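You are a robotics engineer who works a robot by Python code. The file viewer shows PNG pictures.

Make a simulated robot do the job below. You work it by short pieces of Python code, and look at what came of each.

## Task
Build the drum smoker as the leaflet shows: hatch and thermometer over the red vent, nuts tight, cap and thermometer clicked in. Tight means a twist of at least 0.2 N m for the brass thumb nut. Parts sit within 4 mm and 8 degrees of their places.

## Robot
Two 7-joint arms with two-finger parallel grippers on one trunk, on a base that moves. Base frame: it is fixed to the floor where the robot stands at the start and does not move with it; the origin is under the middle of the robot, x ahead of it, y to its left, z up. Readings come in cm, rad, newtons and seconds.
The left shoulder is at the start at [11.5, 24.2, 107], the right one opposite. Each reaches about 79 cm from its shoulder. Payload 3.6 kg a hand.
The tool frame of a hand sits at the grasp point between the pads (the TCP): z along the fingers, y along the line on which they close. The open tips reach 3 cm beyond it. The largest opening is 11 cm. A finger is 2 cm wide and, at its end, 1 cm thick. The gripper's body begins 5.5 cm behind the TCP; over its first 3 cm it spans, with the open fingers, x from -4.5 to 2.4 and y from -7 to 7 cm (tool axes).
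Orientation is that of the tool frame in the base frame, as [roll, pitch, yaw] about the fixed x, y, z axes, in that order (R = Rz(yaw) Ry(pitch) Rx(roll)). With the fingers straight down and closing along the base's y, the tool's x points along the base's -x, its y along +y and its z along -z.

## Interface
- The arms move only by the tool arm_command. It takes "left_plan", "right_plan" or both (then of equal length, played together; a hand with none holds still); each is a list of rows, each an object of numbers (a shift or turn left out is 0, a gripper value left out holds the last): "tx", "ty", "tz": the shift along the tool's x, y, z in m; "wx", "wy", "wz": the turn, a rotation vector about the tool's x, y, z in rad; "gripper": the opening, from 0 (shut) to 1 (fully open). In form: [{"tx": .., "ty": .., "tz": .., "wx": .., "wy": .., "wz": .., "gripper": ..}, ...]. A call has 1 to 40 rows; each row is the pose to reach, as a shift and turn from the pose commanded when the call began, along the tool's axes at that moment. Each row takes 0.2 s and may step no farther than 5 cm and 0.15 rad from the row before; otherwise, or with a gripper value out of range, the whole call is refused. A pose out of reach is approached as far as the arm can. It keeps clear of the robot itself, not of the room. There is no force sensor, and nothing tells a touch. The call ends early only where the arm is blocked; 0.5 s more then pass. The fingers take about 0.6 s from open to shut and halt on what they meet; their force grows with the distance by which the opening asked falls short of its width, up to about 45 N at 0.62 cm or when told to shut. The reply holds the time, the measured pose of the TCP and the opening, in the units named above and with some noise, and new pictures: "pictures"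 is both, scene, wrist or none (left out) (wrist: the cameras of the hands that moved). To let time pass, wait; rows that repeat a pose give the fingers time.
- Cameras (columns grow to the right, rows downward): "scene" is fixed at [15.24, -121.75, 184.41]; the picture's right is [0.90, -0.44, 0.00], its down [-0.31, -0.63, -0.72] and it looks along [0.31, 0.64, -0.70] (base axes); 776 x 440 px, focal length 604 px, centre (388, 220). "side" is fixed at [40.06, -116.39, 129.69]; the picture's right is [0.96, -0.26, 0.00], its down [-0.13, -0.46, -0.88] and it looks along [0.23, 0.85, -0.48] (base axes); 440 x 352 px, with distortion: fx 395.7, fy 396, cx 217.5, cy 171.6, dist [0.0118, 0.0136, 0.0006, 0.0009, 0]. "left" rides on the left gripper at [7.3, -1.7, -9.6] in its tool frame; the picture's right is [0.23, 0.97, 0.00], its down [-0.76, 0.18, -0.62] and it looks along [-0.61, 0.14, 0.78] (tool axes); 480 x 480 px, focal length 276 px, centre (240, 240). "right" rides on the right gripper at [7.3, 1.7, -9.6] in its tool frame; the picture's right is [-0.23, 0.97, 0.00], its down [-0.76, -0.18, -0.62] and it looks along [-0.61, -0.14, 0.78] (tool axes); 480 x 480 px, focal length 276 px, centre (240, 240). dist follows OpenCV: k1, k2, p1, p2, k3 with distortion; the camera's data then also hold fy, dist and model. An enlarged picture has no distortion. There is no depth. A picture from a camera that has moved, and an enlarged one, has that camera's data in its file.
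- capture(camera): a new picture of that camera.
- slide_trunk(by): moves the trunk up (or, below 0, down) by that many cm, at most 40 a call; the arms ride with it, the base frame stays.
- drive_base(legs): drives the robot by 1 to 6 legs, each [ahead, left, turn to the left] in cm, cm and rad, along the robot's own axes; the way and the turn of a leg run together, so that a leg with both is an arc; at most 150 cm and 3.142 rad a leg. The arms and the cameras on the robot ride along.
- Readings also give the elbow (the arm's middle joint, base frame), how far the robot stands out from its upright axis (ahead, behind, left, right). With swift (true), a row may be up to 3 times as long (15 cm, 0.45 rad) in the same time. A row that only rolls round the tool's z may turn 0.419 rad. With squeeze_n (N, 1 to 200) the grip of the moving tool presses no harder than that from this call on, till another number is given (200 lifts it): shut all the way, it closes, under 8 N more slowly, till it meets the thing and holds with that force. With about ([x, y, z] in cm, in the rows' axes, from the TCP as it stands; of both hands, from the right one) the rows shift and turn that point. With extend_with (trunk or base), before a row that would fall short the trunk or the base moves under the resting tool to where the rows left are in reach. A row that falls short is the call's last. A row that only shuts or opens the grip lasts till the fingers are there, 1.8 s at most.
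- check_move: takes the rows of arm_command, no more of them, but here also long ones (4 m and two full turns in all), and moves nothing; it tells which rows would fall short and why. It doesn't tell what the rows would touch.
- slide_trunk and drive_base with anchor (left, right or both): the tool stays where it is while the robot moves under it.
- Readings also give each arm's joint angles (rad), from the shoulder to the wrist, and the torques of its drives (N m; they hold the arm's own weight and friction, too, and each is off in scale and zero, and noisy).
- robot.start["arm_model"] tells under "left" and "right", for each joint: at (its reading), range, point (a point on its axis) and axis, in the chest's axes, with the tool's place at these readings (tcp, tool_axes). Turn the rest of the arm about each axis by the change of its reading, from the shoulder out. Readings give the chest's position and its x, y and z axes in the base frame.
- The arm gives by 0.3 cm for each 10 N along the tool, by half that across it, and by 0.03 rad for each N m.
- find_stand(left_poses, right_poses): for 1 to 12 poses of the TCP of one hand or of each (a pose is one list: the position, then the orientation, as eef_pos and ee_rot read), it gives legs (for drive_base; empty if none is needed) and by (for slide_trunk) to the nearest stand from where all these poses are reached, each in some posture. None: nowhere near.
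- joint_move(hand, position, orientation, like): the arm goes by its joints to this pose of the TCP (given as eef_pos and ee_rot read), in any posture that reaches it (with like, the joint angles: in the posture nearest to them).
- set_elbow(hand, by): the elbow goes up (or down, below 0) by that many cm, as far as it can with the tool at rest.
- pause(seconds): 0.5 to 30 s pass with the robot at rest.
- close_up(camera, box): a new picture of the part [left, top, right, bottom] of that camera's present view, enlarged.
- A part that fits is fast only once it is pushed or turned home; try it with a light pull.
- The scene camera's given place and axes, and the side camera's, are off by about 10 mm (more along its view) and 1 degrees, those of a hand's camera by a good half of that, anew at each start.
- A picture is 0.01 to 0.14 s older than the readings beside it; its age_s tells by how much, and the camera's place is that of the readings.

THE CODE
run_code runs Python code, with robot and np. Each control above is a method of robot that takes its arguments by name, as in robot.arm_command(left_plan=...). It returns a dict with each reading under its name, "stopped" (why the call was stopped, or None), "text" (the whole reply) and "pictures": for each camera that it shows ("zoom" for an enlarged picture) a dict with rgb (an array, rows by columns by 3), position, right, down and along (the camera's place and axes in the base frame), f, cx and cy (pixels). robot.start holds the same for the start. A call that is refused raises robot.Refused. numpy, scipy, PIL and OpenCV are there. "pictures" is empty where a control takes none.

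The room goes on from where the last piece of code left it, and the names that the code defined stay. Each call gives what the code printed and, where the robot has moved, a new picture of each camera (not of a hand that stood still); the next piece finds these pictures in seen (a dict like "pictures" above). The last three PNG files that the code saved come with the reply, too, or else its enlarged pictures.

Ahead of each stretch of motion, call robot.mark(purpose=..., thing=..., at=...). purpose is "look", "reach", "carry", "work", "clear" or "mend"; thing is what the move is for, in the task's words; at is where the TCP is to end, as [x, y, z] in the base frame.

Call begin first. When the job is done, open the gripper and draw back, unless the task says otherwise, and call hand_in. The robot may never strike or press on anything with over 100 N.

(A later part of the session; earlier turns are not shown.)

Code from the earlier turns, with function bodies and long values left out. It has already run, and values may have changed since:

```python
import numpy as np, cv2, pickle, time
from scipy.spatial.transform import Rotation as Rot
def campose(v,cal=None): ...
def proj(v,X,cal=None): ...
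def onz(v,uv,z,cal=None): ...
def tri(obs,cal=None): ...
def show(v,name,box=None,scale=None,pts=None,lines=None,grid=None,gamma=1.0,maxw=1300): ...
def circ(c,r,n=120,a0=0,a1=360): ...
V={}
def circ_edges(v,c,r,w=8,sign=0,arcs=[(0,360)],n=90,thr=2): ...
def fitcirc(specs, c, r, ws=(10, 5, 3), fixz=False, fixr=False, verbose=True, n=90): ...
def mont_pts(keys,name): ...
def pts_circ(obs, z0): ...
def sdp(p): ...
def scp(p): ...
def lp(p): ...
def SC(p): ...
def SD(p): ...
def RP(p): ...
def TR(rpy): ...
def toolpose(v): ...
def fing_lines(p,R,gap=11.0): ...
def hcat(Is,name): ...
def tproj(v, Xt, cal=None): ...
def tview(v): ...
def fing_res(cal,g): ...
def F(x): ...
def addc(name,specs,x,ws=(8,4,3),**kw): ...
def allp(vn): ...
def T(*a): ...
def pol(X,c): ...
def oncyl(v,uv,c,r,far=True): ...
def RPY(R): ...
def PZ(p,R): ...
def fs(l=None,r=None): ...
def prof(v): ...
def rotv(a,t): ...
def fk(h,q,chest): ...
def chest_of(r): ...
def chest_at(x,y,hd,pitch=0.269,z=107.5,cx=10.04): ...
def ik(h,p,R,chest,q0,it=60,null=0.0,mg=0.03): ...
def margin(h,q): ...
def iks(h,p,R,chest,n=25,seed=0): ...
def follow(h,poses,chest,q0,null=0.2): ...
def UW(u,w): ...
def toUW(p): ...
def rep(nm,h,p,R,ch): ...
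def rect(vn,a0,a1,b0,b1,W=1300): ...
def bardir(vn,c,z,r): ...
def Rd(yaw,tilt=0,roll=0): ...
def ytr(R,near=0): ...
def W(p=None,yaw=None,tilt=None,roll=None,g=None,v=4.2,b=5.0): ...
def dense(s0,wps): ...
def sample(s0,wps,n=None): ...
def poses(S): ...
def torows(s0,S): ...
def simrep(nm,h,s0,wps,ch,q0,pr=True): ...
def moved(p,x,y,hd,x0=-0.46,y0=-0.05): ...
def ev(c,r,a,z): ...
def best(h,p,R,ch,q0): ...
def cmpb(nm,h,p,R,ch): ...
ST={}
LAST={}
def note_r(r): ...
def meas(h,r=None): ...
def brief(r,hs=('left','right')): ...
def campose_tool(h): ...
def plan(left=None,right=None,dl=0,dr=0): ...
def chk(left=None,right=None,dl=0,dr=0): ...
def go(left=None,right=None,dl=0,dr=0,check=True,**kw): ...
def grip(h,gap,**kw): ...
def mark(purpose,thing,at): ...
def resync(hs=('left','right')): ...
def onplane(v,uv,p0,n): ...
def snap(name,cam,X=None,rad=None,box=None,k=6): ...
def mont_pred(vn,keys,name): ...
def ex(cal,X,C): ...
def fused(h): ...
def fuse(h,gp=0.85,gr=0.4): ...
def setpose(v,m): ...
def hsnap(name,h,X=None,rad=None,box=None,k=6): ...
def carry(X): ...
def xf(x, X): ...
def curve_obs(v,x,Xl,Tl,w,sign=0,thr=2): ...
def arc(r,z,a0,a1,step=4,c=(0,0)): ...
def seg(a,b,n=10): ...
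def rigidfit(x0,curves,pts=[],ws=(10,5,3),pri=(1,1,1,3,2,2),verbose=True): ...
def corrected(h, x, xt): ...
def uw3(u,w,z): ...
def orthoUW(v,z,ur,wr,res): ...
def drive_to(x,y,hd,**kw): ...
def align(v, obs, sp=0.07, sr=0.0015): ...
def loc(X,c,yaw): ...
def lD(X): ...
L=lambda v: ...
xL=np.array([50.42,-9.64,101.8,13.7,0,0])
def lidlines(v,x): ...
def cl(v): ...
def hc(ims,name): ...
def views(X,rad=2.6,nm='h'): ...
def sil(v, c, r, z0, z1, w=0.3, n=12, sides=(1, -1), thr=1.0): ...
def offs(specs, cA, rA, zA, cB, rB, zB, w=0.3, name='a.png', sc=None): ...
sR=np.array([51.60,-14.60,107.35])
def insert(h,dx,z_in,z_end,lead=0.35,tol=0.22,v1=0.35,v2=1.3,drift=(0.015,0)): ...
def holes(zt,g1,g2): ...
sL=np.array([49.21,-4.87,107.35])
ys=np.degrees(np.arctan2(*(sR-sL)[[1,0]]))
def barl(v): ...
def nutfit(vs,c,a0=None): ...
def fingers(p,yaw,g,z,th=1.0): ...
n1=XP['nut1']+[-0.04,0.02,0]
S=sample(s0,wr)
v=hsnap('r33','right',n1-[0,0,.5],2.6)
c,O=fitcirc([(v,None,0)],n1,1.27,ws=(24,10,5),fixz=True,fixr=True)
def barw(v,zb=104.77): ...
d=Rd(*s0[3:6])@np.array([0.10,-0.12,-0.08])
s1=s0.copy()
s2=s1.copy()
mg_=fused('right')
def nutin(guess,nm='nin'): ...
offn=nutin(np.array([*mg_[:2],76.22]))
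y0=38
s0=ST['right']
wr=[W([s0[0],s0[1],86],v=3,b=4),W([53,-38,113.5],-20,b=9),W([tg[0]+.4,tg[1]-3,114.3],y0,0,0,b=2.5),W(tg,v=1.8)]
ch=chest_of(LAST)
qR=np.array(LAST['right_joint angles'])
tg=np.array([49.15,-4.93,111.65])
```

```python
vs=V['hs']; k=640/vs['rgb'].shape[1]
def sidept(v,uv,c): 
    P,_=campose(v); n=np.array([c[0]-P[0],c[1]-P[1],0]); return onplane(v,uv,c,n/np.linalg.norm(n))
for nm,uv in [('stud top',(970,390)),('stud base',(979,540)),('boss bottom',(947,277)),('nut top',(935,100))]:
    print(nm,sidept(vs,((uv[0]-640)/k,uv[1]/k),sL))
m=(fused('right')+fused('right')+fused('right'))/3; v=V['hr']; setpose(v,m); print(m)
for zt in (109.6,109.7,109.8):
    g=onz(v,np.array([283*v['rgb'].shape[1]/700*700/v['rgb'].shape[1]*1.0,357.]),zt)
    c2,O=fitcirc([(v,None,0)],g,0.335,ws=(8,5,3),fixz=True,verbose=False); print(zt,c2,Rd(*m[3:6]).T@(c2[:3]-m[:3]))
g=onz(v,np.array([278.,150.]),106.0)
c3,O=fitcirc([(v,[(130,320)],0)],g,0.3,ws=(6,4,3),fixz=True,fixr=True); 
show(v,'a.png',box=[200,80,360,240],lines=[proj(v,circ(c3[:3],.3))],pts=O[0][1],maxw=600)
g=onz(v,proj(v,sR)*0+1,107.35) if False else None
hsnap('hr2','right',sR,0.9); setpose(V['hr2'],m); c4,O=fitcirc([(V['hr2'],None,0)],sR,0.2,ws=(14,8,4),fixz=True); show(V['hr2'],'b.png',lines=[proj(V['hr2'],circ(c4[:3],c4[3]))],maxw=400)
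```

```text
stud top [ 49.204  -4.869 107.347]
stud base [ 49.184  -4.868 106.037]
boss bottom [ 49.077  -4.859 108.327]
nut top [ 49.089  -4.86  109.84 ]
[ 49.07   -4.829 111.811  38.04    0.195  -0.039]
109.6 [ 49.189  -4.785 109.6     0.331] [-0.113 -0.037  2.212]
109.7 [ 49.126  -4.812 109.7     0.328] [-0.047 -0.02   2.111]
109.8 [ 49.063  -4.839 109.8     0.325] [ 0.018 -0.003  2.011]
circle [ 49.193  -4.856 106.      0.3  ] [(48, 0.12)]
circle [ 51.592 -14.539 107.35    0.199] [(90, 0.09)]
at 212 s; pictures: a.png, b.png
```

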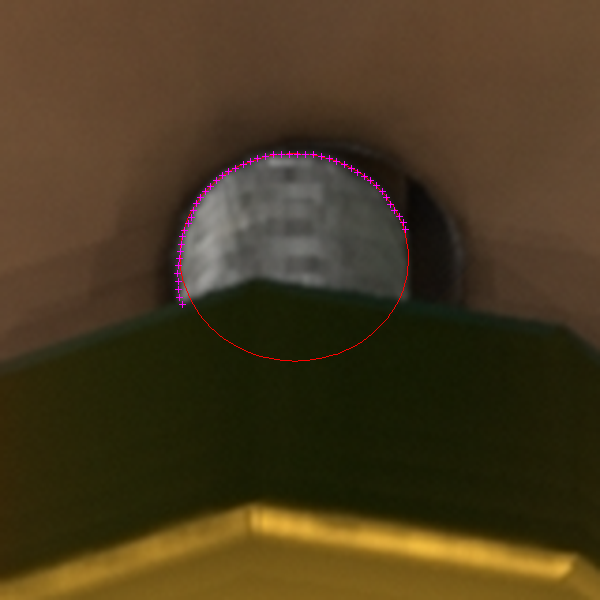

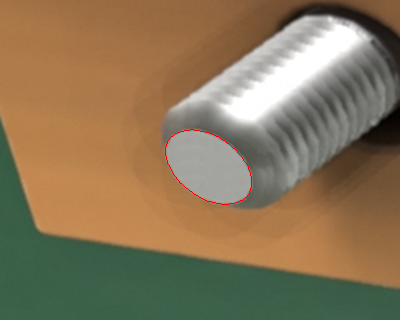

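```python
r=robot.capture(camera='right'); print([k for k in r])
insert('right',(0.16,-0.02),107.35+3.5-0.42,None,lead=0.6)
snap('hs','side',sL+[0,0,.5],2.6); hsnap('hr','right',sL+[0,0,.5],2.2)
def sideim(name='a.png',c=None,zs=(106.0,107.35)):
    c=sL if c is None else c; vs=V['hs']; L=[proj(vs,circ([c[0],c[1],z],.7)) for z in zs]
    hc([show(vs,None,gamma=.75,grid=20,scale=640/vs['rgb'].shape[1],lines=L),show(V['hr'],None,gamma=.75,grid=50,scale=600/V['hr']['rgb'].shape[1])],name)
sideim()
```

```text
['stopped', 'text', 'taken', 'pictures']
5 rows
t 213.0 stopped None base [10.58, -14.57, 0.274] chest [15.34, -13.58, 120.08] [0.1305, 0.0363, 0.9908] trunk [-31.1, 45.2]
  right meas [ 49.21  -4.72 110.47  38.02   0.11  -0.02   2.3 ] cmd [ 49.24  -4.86 110.43  38.02   0.08  -0.02   0.  ] 
     q [1.806, 0.248, -1.367, 1.817, -2.199, 2.204, -2.719] tq [14.73, 0.21, 5.84, -0.45, -0.32, -0.12, -0.08] elb [54.52, -32.7, 123.72]
  !! right joints allow a turn about the tool's z of [6.109, -0.349]
entered [ 49.25  -4.88 110.42  38.02   0.18  -0.05] lag -0.01
at 213 s; pictures: scene, right, side, a.png
```

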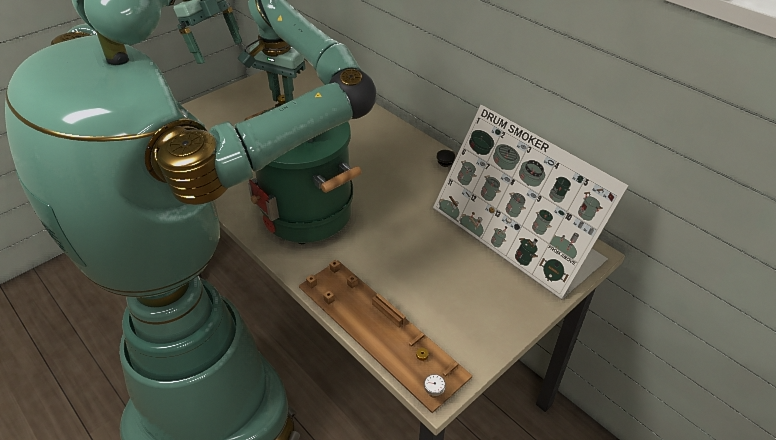

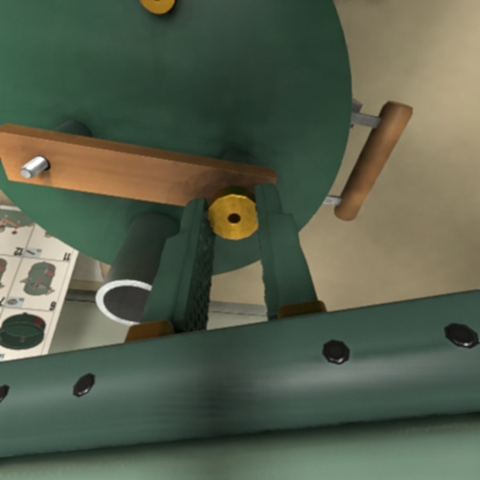

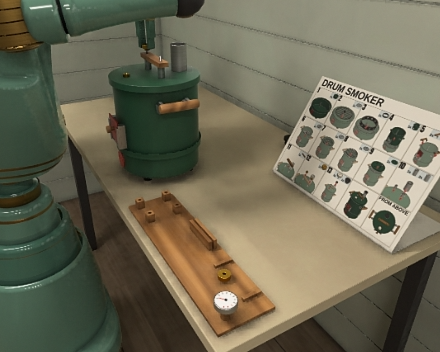

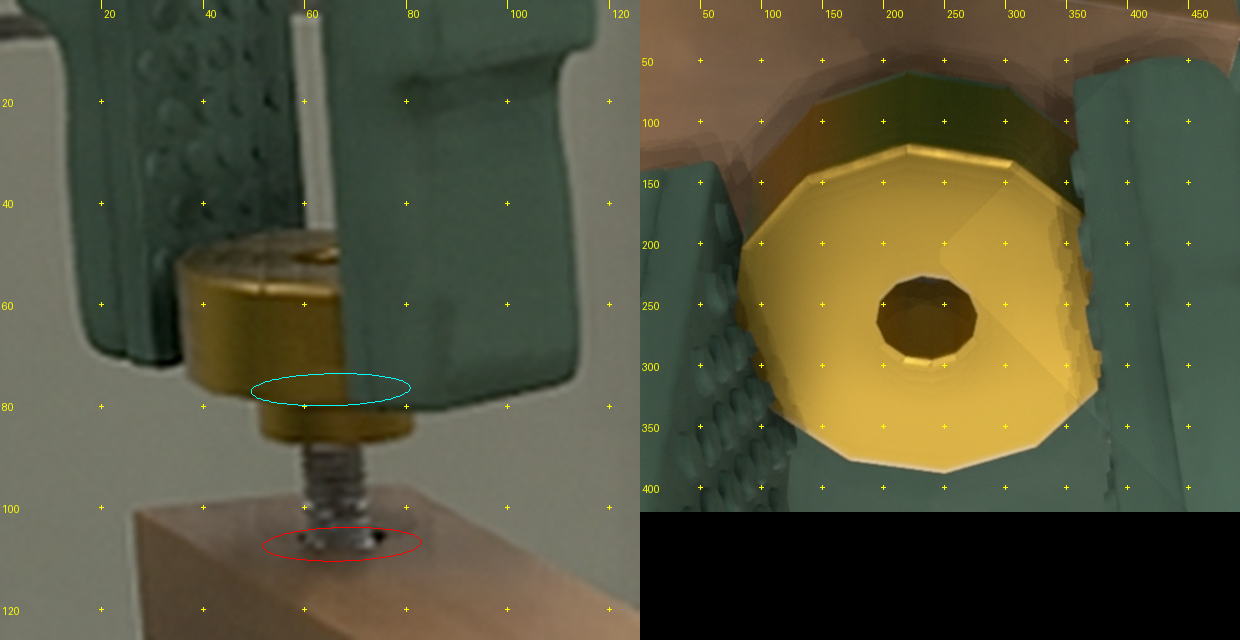

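```python
def zlag():
    m=(fused('right')+fused('right'))/2; return m, m[2]-ST['right'][2]
for dz in (0.45,0.35,0.3):
    s=ST['right'][:3]; go(right=[W([s[0],s[1],s[2]-dz],v=0.3)]); m,lg=zlag(); print(np.round(m,2),'lag',round(lg,2))
    if lg>0.1 or LAST['right_joint torques'][0]<12.8: break
snap('hs','side',sL+[0,0,.5],2.6); hsnap('hr','right',sL+[0,0,.5],2.2); sideim()
```

```text
2 rows
t 213.8 stopped None base [10.58, -14.57, 0.274] chest [15.34, -13.59, 120.08] [0.1306, 0.0363, 0.9908] trunk [-31.1, 45.2]
  right meas [ 49.24  -4.8  110.04  38.02   0.11  -0.02   2.3 ] cmd [ 49.24  -4.86 109.98  38.02   0.08  -0.02   0.  ] 
     q [1.798, 0.246, -1.374, 1.819, -2.204, 2.196, -2.714] tq [15.46, 0.45, 6.47, -0.46, -0.54, -0.23, -0.02] elb [54.69, -32.57, 123.37]
  !! right joints allow a turn about the tool's z of [6.109, -0.349]
[ 49.22  -4.89 109.93  38.07   0.1   -0.05] lag -0.05
2 rows
t 214.4 stopped None base [10.58, -14.56, 0.274] chest [15.31, -13.58, 120.1] [0.1301, 0.0364, 0.9908] trunk [-31.1, 45.2]
  right meas [ 49.23  -4.81 110.03  38.02   0.34  -0.02   2.32] cmd [ 49.24  -4.86 109.63  38.02   0.08  -0.02   0.  ] 
     q [1.796, 0.248, -1.374, 1.822, -2.206, 2.192, -2.71] tq [11.25, 0.89, 3.41, 1.07, -0.13, 0.07, -0.07] elb [54.59, -32.77, 123.18]
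  !! right joints allow a turn about the tool's z of [6.109, -0.349]
[ 49.22  -4.88 109.92  37.98   0.31  -0.  ] lag 0.29
at 214 s; pictures: scene, right, side, a.png
```

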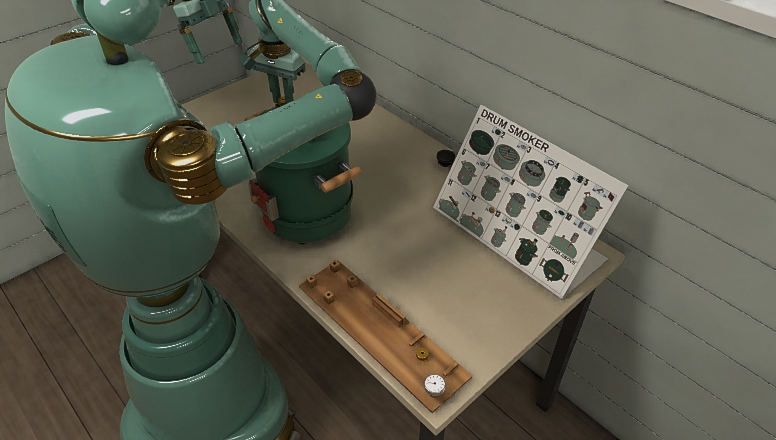

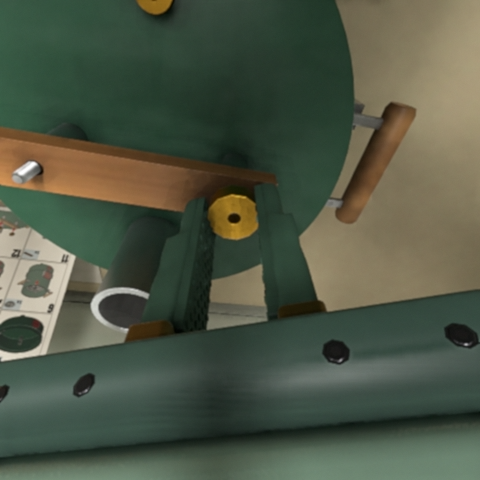

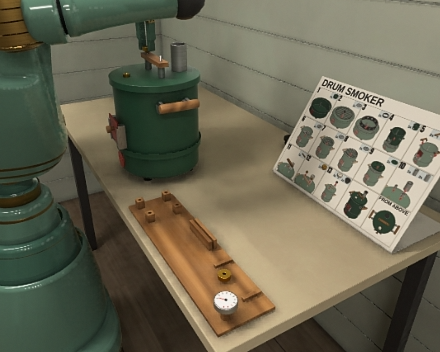

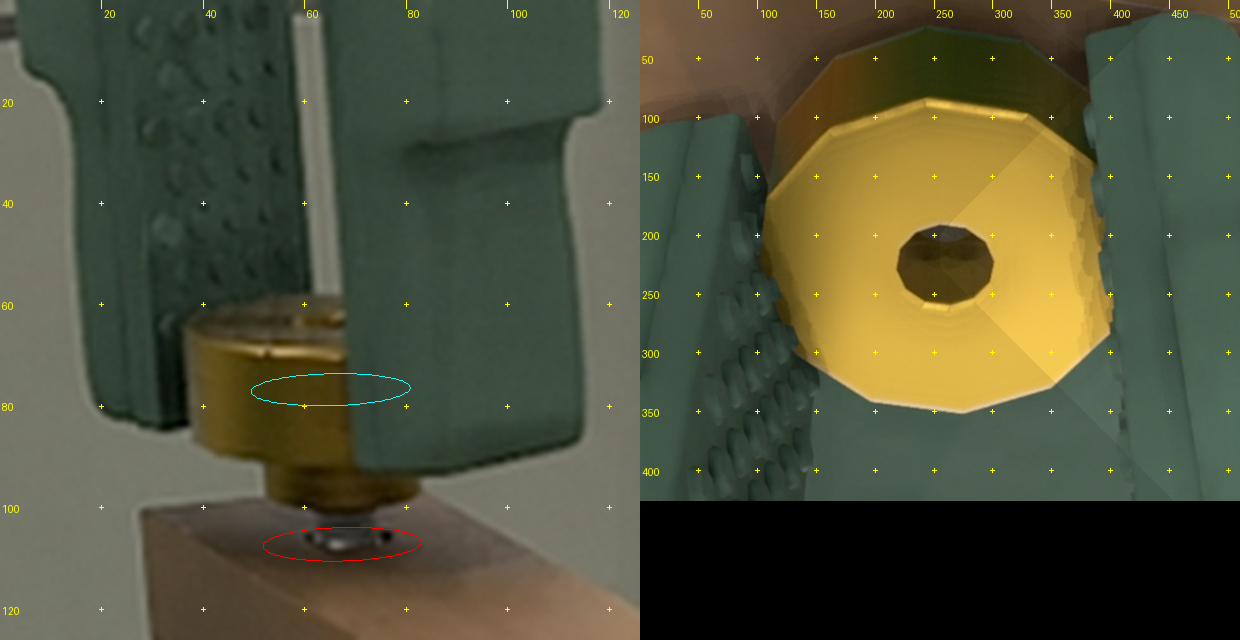

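```python
src='''
def roll(h,deg,rate=0.36,dz=0.0,g=None,ramp=True,**kw):
    # deg>0: clockwise seen from above, about the tool's own z
    a=np.radians(deg); n=max(1,int(np.ceil(abs(a)/rate))); w=np.ones(n)
    if ramp and n>2:
        n=int(np.ceil(abs(a)/rate+1)); w=np.ones(n); w[0]=w[-1]=0.5
    c=np.cumsum(w)/w.sum(); rows=[{'wz':float(a*t)} for t in c]
    if dz:
        for r_,t in zip(rows,c): r_['tz']=float(dz*t/100)
    if g is not None:
        for r_ in rows: r_['gripper']=float(g/11)
        ST[h][6]=g
    ck=robot.check_move(**{h+'_plan':rows})
    if 'every row is in reach' not in ck['text']: raise RuntimeError(ck['text'])
    r=robot.arm_command(**{h+'_plan':rows},**kw); note_r(r)
    R=Rd(*ST[h][3:6]); ST[h][:3]+=R[:,2]*dz; ST[h][3:6]=ytr(R@Rot.from_euler('z',a).as_matrix(),ST[h][3]-deg)
    m=meas(h); print('t',r['time'],'stop',r['stopped'],'meas',np.round(m,2),'cmd',np.round(ST[h][:4],2),'q7',r[h+'_joint angles'][6],'tq',r[h+'_joint torques'])
    if r['stopped']: raise RuntimeError(r['stopped'])
    return r
'''
exec(src); open('lib9.py','a').write(src)
mark('work','brass thumb nut',[49.22,-4.88,109.5])
roll('right',120,rate=0.3,squeeze_n=16)
m,lg=zlag(); print(np.round(m,2),lg)
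snap('hs','side',sL+[0,0,.5],2.6); hsnap('hr','right',sL+[0,0,.5],2.2); sideim()
```

```text
t 216.5 stop None meas [ 49.24  -4.81 109.99 -81.85   0.11   0.32   2.34] cmd [ 49.24  -4.86 109.63 -81.98] q7 -0.712 tq [12.32, 0.29, 4.16, 0.83, 0.0, 0.25, -0.05]
[ 49.19  -4.88 109.97 -81.78   0.08   0.3 ] 0.3394043180162214
at 216 s; pictures: scene, right, side, a.png
```

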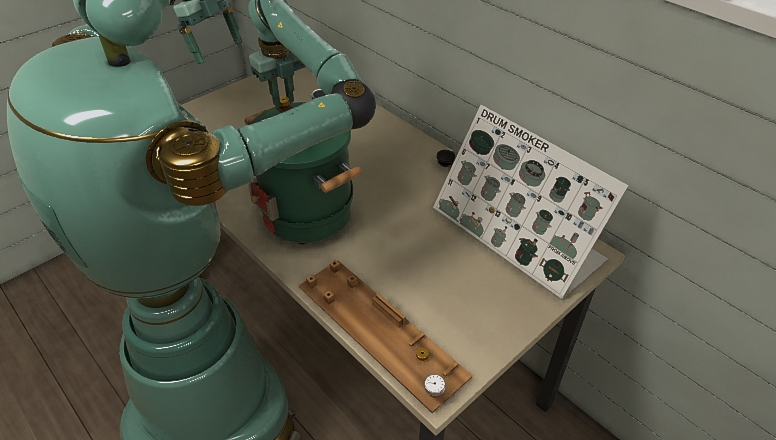

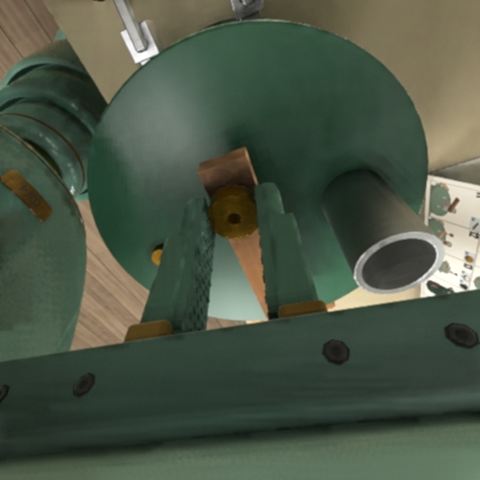

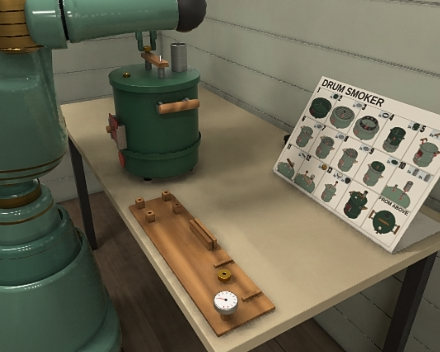

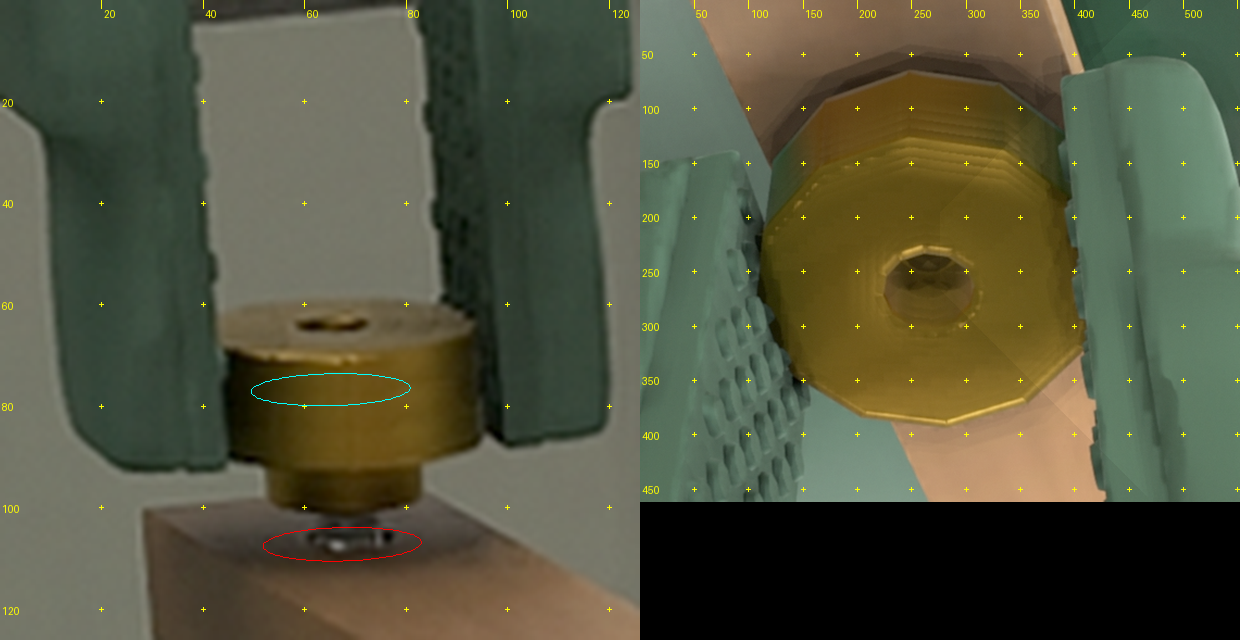

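```python
H1=V['hs']
roll('right',210,rate=0.36)
m,lg=zlag(); print(np.round(m,2),lg, LAST['right joints allow a turn about the tool\'s z of'])
snap('hs','side',sL+[0,0,.5],2.6); hsnap('hr','right',sL+[0,0,.5],2.2); sideim()
```

```text
t 219.2 stop None meas [  49.18   -4.8   109.9  -291.78    0.11   -0.26    2.34] cmd [  49.24   -4.86  109.63 -291.98] q7 2.869 tq [12.92, -1.17, 5.04, 0.53, 0.0, -0.08, -0.02]
[  49.23   -4.78  109.91 -291.8     0.13   -0.24] 0.2820137227844839 [0.349, -6.109]
at 219 s; pictures: scene, right, side, a.png
```

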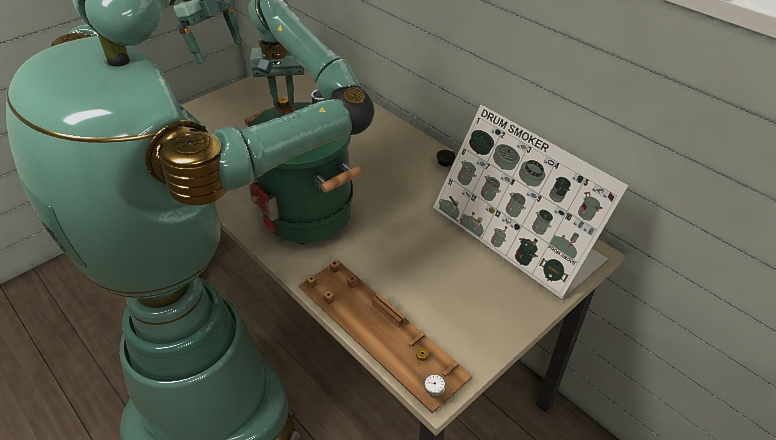

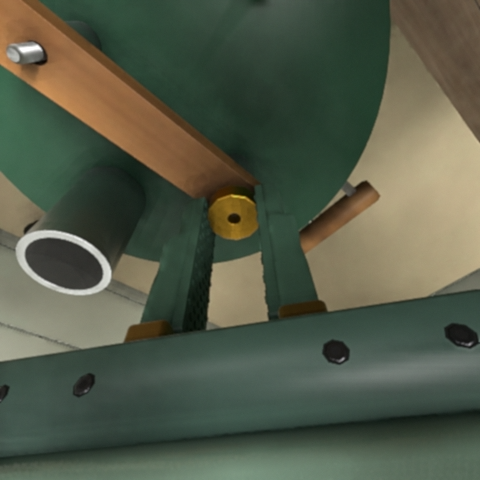

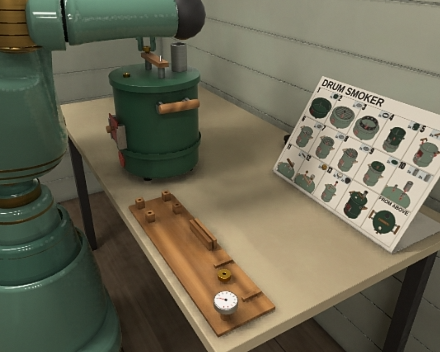

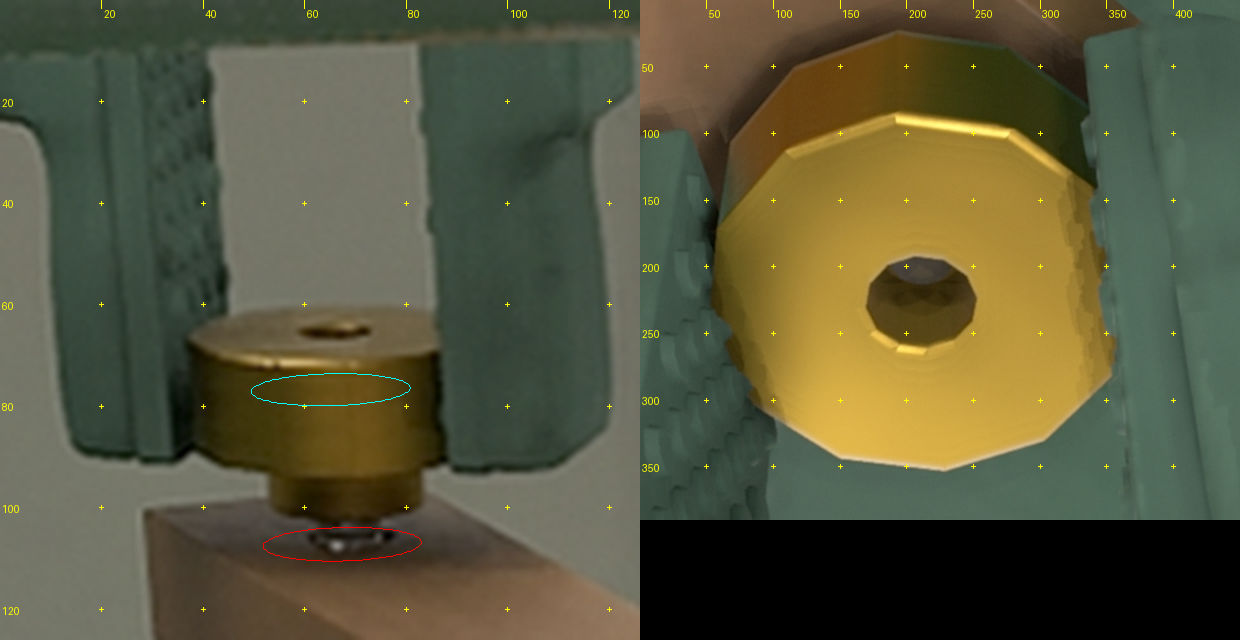

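```python
src='''
def rampc(a,rate):
    n=int(np.ceil(abs(a)/rate+1)); w=np.ones(n); w[0]=w[-1]=0.5; return a*np.cumsum(w)/w.sum()
def stroke(h,back,fwd,up=0.0,pre=0.2,gopen=3.3,dxy=(0,0),**kw):
    # let go, wind the wrist back, grip, press lightly, turn clockwise
    R=Rd(*ST[h][3:6]); t0=R.T@np.array([dxy[0],dxy[1],up])/100
    mk=lambda w,tz=0,g=None:{**dict(tx=float(t0[0]),ty=float(t0[1]),tz=float(t0[2]+tz/100),wz=float(w)),**({} if g is None else {'gripper':float(g/11)})}
    rows=[{'gripper':gopen/11}]
    if up or any(dxy): rows.append(mk(0))
    b=-np.radians(back); rows+=[mk(w) for w in rampc(b,0.41)]+[mk(b,0,0),mk(b,pre)]
    rows+=[mk(b+w,pre) for w in rampc(np.radians(fwd),0.39)]
    ck=robot.check_move(**{h+'_plan':rows})
    if 'every row is in reach' not in ck['text']: raise RuntimeError(ck['text'])
    r=robot.arm_command(**{h+'_plan':rows},**kw); note_r(r)
    ST[h][:3]+=R@(t0*100+[0,0,pre]); ST[h][3:6]=ytr(R@Rot.from_euler('z',np.radians(fwd-back)).as_matrix(),ST[h][3]+back-fwd); ST[h][6]=0
    m=meas(h); print(len(rows),'rows t',r['time'],'stop',r['stopped'],'meas',np.round(m,2),'cmd',np.round(ST[h][:4],2),'q7',r[h+'_joint angles'][6],'tq',r[h+'_joint torques'])
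    if r['stopped']: raise RuntimeError(r['stopped'])
    return r
'''
exec(src); open('lib9.py','a').write(src)
stroke('right',330,330,up=0.1,pre=0.22,dxy=(-0.02,-0.02))
snap('hs','side',sL+[0,0,.5],2.6); hsnap('hr','right',sL+[0,0,.5],2.2); sideim()
```

```text
36 rows t 228.3 stop None meas [  49.15   -4.95  109.57 -292.41    0.34   -0.38    2.37] cmd [  49.22   -4.88  109.51 -291.98] q7 2.901 tq [14.0, -0.49, 5.83, 1.28, -0.14, -0.28, -0.07]
at 228 s; pictures: scene, right, side, a.png
```

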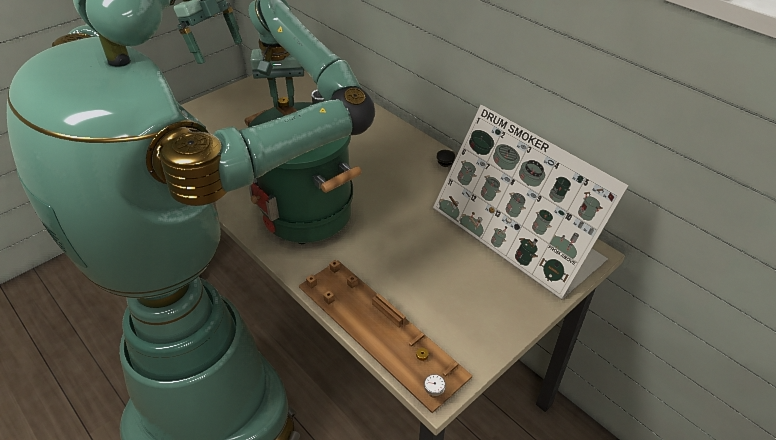

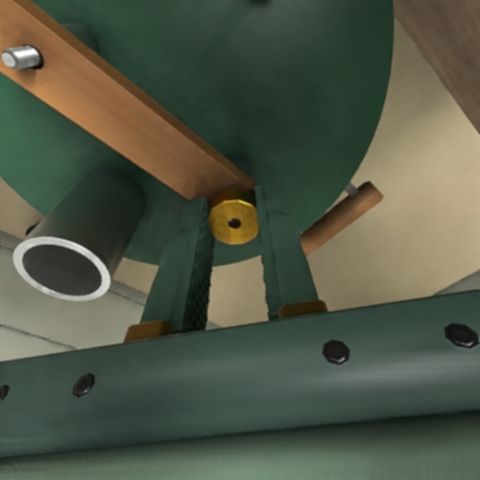

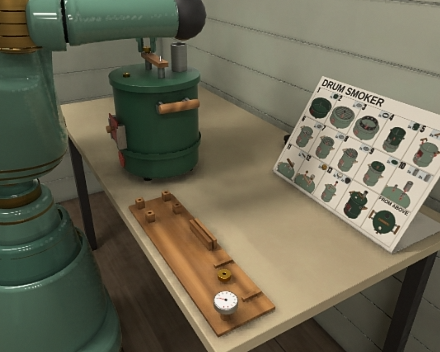

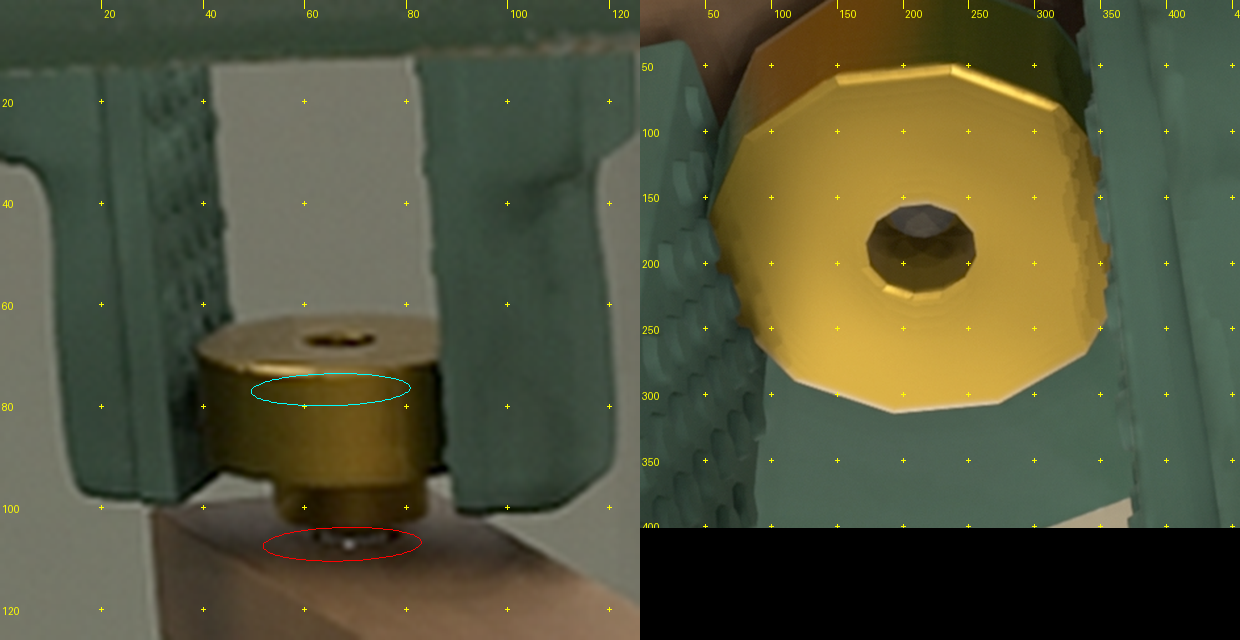

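```python
src=open('lib9.py').read().replace("+[mk(b,0,0),mk(b,pre)]","+[mk(b),mk(b,0,0),mk(b,pre)]"); open('lib9.py','w').write(src)
exec(src[src.index('def rampc'):])
stroke('right',316,316,up=0.2,pre=0.24,dxy=(0.0,0.03))
snap('hs','side',sL+[0,0,.5],2.6); hsnap('hr','right',sL+[0,0,.2],2.2); sideim()
```

```text
36 rows t 237.2 stop None meas [  49.28   -4.8   109.57 -292.07    0.11   -0.26    2.37] cmd [  49.22   -4.85  109.47 -291.98] q7 2.894 tq [13.79, -0.87, 5.89, 0.87, 0.15, 0.21, -0.1]
at 237 s; pictures: scene, side, a.png
```

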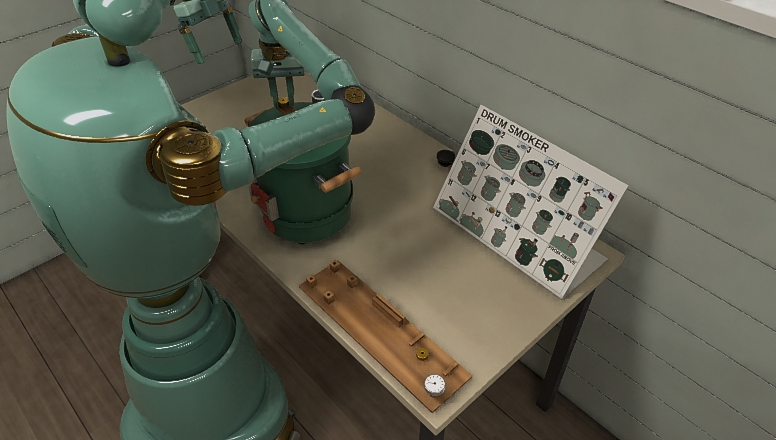

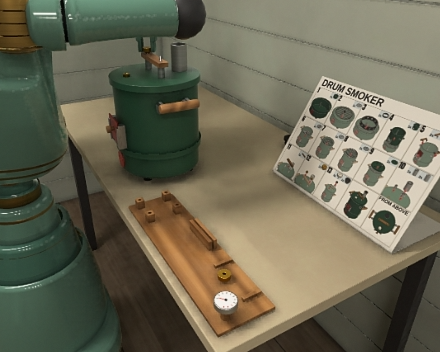

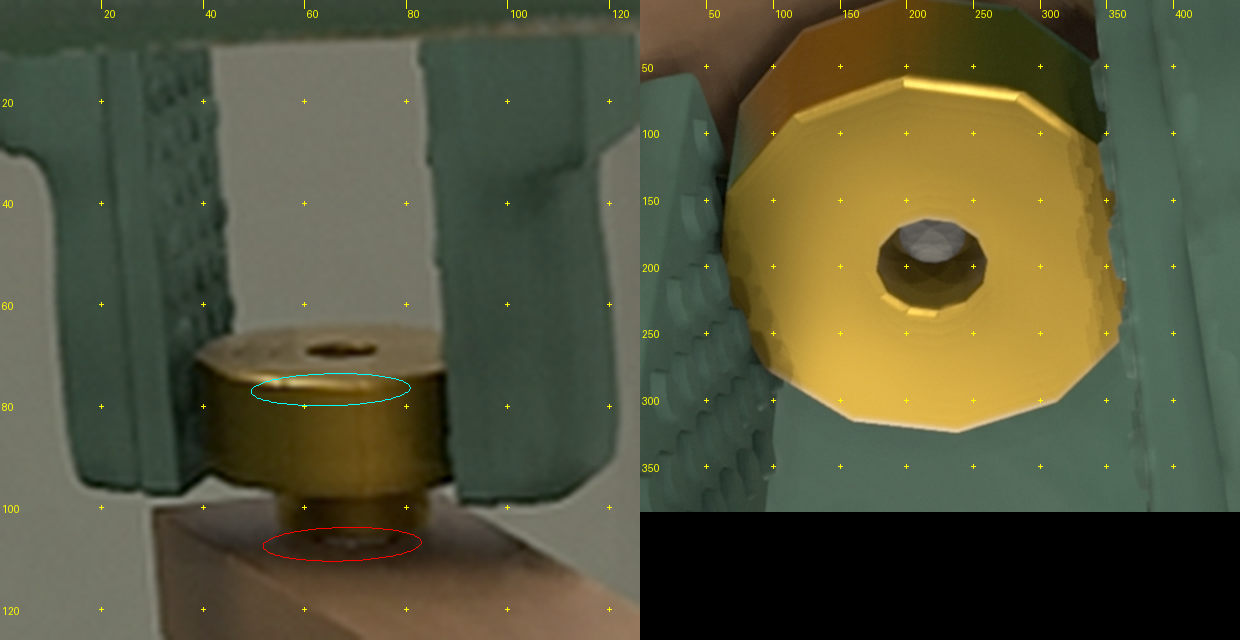

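```python
stroke('right',330,250,up=0.22,pre=0.26,dxy=(0.02,0.0))
if LAST['right_joint torques'][6]<0.08: roll('right',80,rate=0.3)
snap('hs','side',sL+[0,0,.5],2.6); hsnap('hr','right',sL+[0,0,.2],2.2); sideim()
```

```text
34 rows t 245.3 stop None meas [  49.25   -4.92  109.56 -212.26   -0.29   -0.32    2.37] cmd [  49.24   -4.85  109.43 -211.98] q7 1.679 tq [13.91, -0.93, 6.28, 0.19, -0.24, -0.27, -0.07]
t 246.9 stop None meas [  49.32   -4.95  109.53 -292.01    0.17   -0.32    2.37] cmd [  49.24   -4.85  109.43 -291.98] q7 2.906 tq [14.35, 0.43, 6.05, 1.02, -0.46, -0.31, -0.08]
at 247 s; pictures: scene, side, a.png
```

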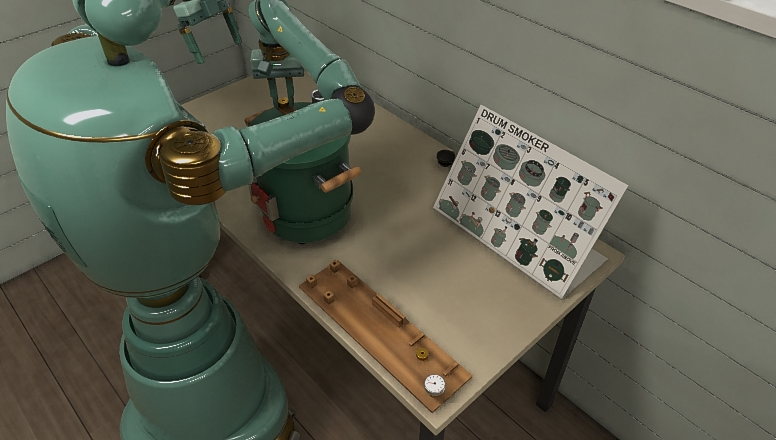

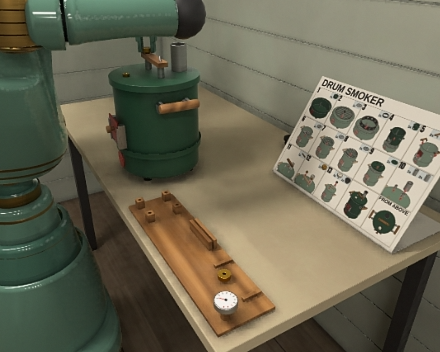

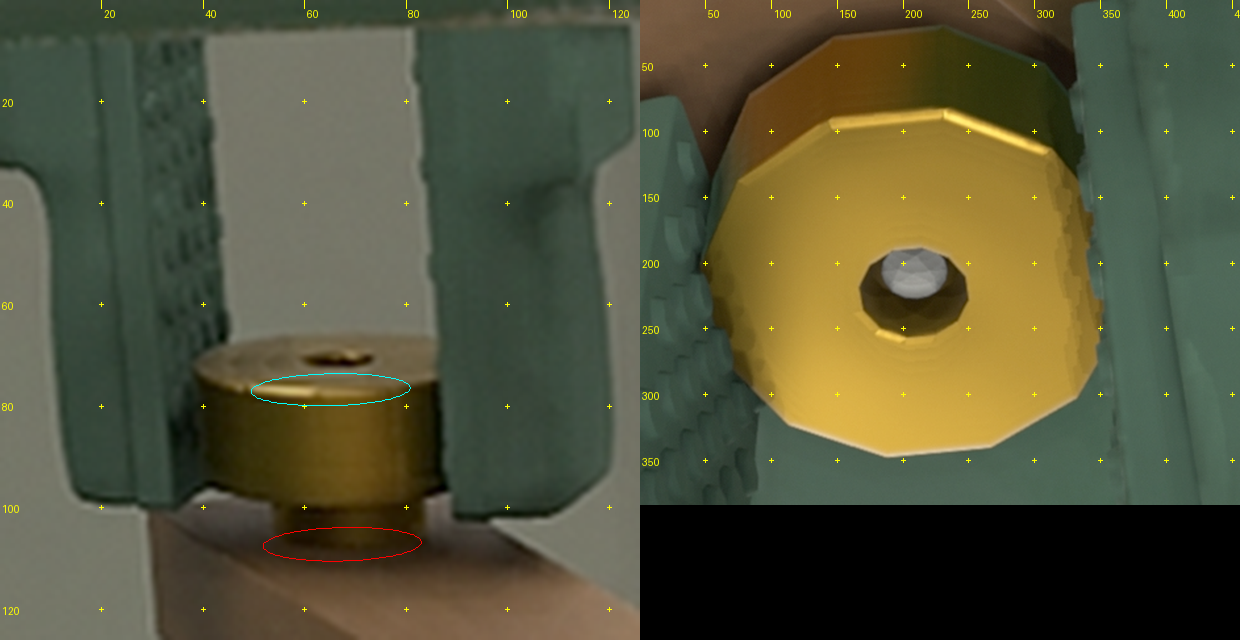

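```python
stroke('right',316,90,up=0.26,pre=0.3)
tot=90
while LAST['right_joint torques'][6]<0.04 and tot<300:
    roll('right',35,rate=0.31); tot+=35
print(tot)
snap('hs','side',sL+[0,0,.5],2.6); hsnap('hr','right',sL+[0,0,.2],2.2); sideim()
```

```text
26 rows t 253.5 stop None meas [ 49.12  -4.75 109.77 -65.81  -0.23   0.32   2.37] cmd [ 49.24  -4.85 109.39 -65.98] q7 -0.759 tq [12.34, 1.06, 3.93, 0.35, 0.3, 0.64, -0.06]
t 254.2 stop None meas [  49.14   -4.75  109.75 -100.65   -0.34    0.38    2.37] cmd [  49.24   -4.85  109.39 -100.98] q7 -0.162 tq [12.18, 0.92, 4.15, 0.35, 0.25, 0.67, -0.01]
t 255.1 stop None meas [  49.16   -4.78  109.73 -136.05   -0.57   -0.09    2.37] cmd [  49.24   -4.85  109.39 -135.98] q7 0.428 tq [11.68, 0.32, 4.34, 0.25, -0.05, 0.33, 0.04]
160
at 255 s; pictures: scene, right, side, a.png
```

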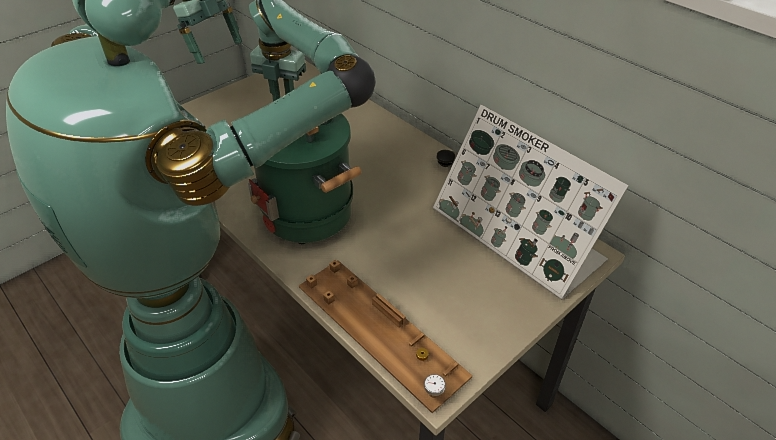

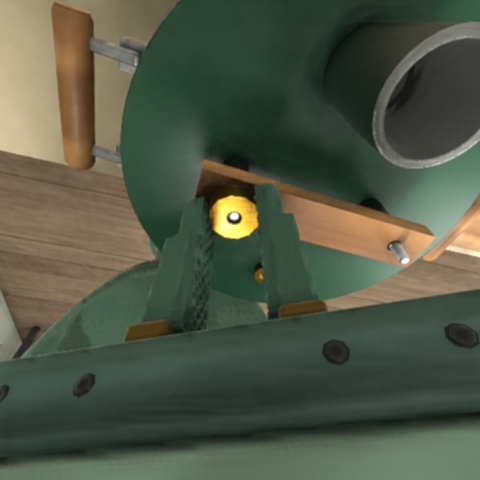

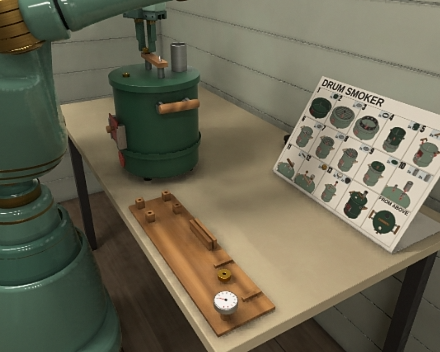

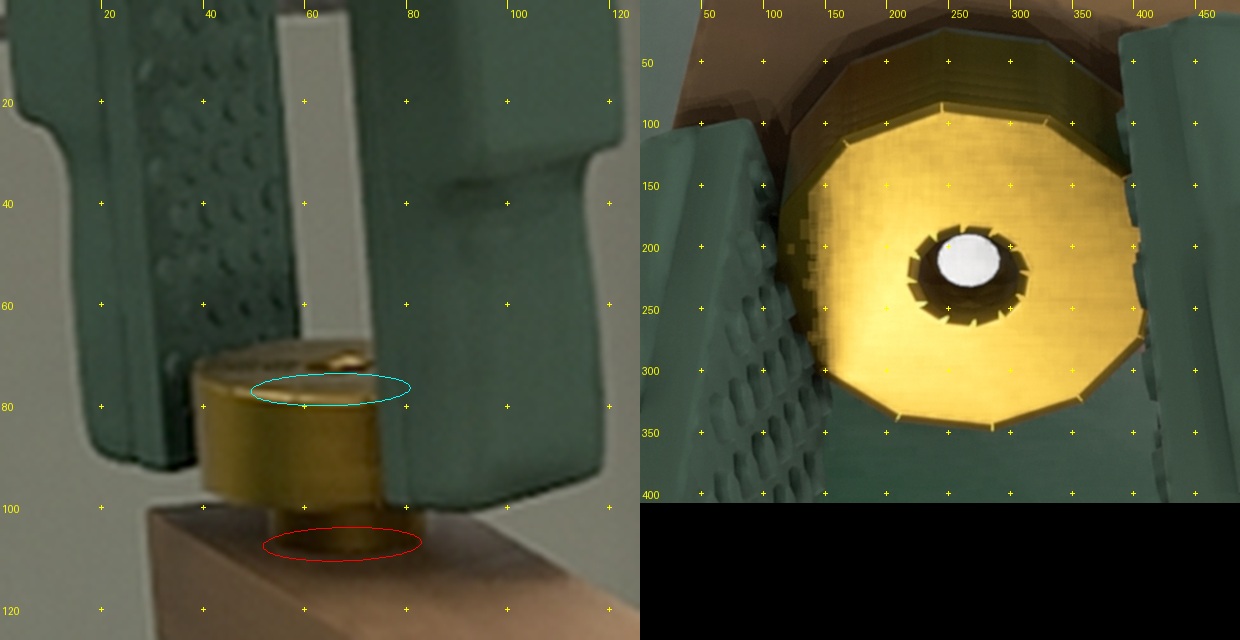

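```python
src='''
def phase(c,zt=107.53):
    # vertex angle of the 12-sided nut (deg, mod 30) in the base frame and relative to the hand
    v=hsnap('ph','right',[c[0],c[1],zt],1.5); m=v['tool']; ya=m[3]
    cc,O=fitcirc([(v,[(ya+130,ya+230),(ya-50,ya+50)],0)],[m[0],m[1],zt],1.26,ws=(20,10,8),fixz=True,fixr=True,verbose=False,n=240)
    p=np.concatenate([circ_edges(v,cc[:3],1.26,9,0,[(ya-55,ya+55)],n=360)]); X=onz(v,p,zt)[:,:2]-cc[:2]
    an=np.arctan2(X[:,1],X[:,0]); r=np.linalg.norm(X,axis=1); A=np.stack([np.cos(12*an),np.sin(12*an),np.cos(an),np.sin(an),0*an+1],1)
    k=np.linalg.lstsq(A,r,rcond=None)[0]; ph=np.degrees(np.arctan2(k[1],k[0]))/12
    print('centre',np.round(cc[:2],2),'phase world %.1f rel %.1f amp %.3f'%(ph%30,(ph-ya)%30,np.hypot(k[0],k[1]))); return (ph-ya)%30
'''
exec(src); open('lib9.py','a').write(src)
phase(sL)
for i in range(4):
    roll('right',15,rate=0.14,ramp=False); phase(sL)
    if LAST['right_joint torques'][6]>0.2: break
show(V['ph'],'a.png',maxw=500)
```

```text
centre [49.09 -4.91] phase world 9.0 rel 25.1 amp 0.025
t 255.8 stop None meas [  49.13   -4.78  109.67 -150.78   -0.46   -0.03    2.37] cmd [  49.24   -4.85  109.39 -150.98] q7 0.675 tq [12.07, -0.01, 4.65, 0.4, 0.21, 0.23, 0.07]
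centre [49.18 -4.81] phase world 21.5 rel 22.3 amp 0.017
t 256.5 stop None meas [  49.11   -4.74  109.67 -165.33   -0.4    -0.09    2.44] cmd [  49.24   -4.85  109.39 -165.98] q7 0.92 tq [13.61, 0.9, 5.1, 0.11, 0.15, 0.48, 0.15]
centre [49.16 -4.67] phase world 14.2 rel 29.5 amp 0.018
t 257.5 stop None meas [  49.1    -4.89  109.57 -180.63   -0.4    -0.03    2.53] cmd [  49.24   -4.85  109.39 -180.98] q7 1.178 tq [13.31, 1.28, 4.85, -0.01, -0.04, 0.41, 0.05]
centre [49.27 -4.81] phase world 17.7 rel 18.3 amp 0.023
t 258.3 stop None meas [  49.15   -4.93  109.56 -195.87   -0.     -0.38    2.44] cmd [  49.24   -4.85  109.39 -195.98] q7 1.414 tq [14.09, 1.08, 5.56, -0.38, -0.24, 0.33, -0.07]
centre [49.19 -4.87] phase world 13.3 rel 29.1 amp 0.015
at 258 s; pictures: scene, right, side, a.png
```

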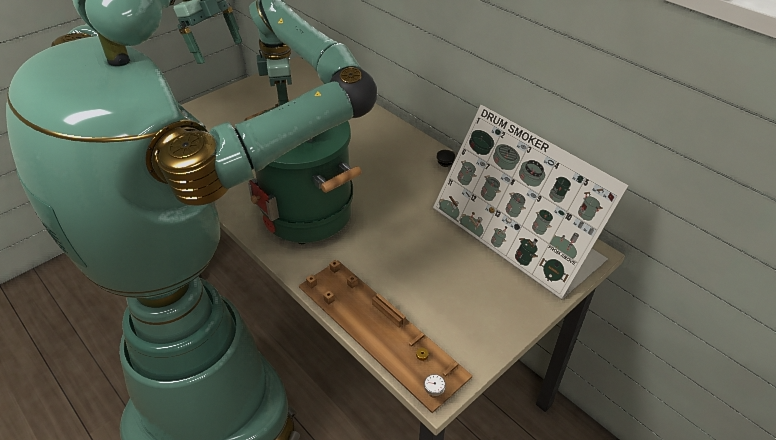

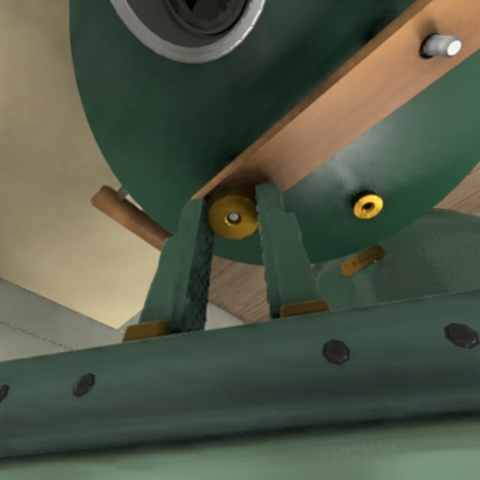

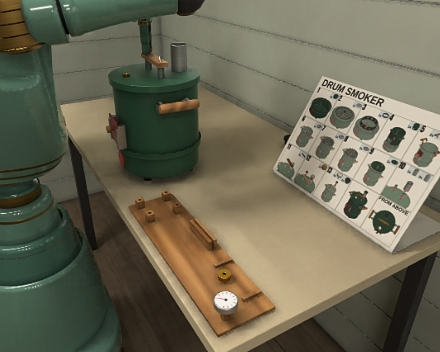

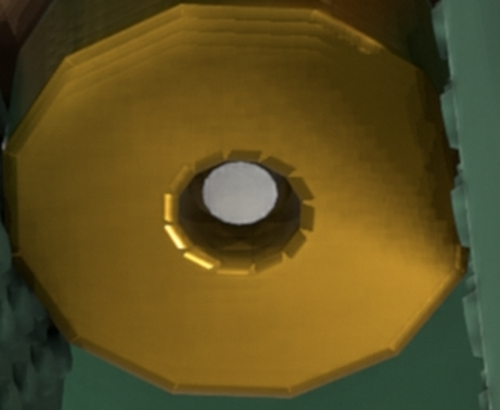

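```python
def lidpose(tag=''):
    v=hsnap('lp','left',box=[105,165,295,300]); 
    x=rigidfit(xL,[(v,arc(12.19,0,20,170)),(v,arc(12.19,0,235,290)),(v,arc(0.9,0.87,0,360,15,c=(-7.8,0)))],ws=(8,4,3),pri=(1,1,.01,3,.01,.01)); return x
lidpose()
for i in range(7):
    roll('right',10,rate=0.1,ramp=False,dz=0.12 if i==0 else 0,squeeze_n=40); phase(sL)
    if LAST['right_joint torques'][6]>0.25: break
x=lidpose(); show(V['lp'],'a.png',lines=lidlines(V['lp'],x),gamma=.8,maxw=900)
```

```text
fit [ 50.4    -9.738 101.798  12.108   0.007   0.003] [(29, 0.8), (12, 0.6), (23, 0.4)] []
t 259.2 stop None meas [  49.17   -4.8   109.39 -205.5    -0.11   -0.49    2.34] cmd [  49.24   -4.85  109.27 -205.98] q7 1.573 tq [13.01, 0.87, 4.64, 0.26, -0.03, 0.42, 0.15]
centre [49.24 -4.8 ] phase world 9.5 rel 5.0 amp 0.014
t 260.0 stop None meas [  49.17   -4.78  109.38 -215.35   -0.17   -0.21    2.35] cmd [  49.24   -4.85  109.27 -215.98] q7 1.73 tq [13.06, 0.34, 4.88, -0.1, -0.02, 0.63, 0.35]
centre [49.24 -4.87] phase world 2.7 rel 8.0 amp 0.016
fit [ 50.415  -9.724 101.8    12.065   0.12    0.002] [(29, 0.4), (12, 0.2), (24, 0.2)] []
at 260 s; pictures: scene, right, side, a.png
```

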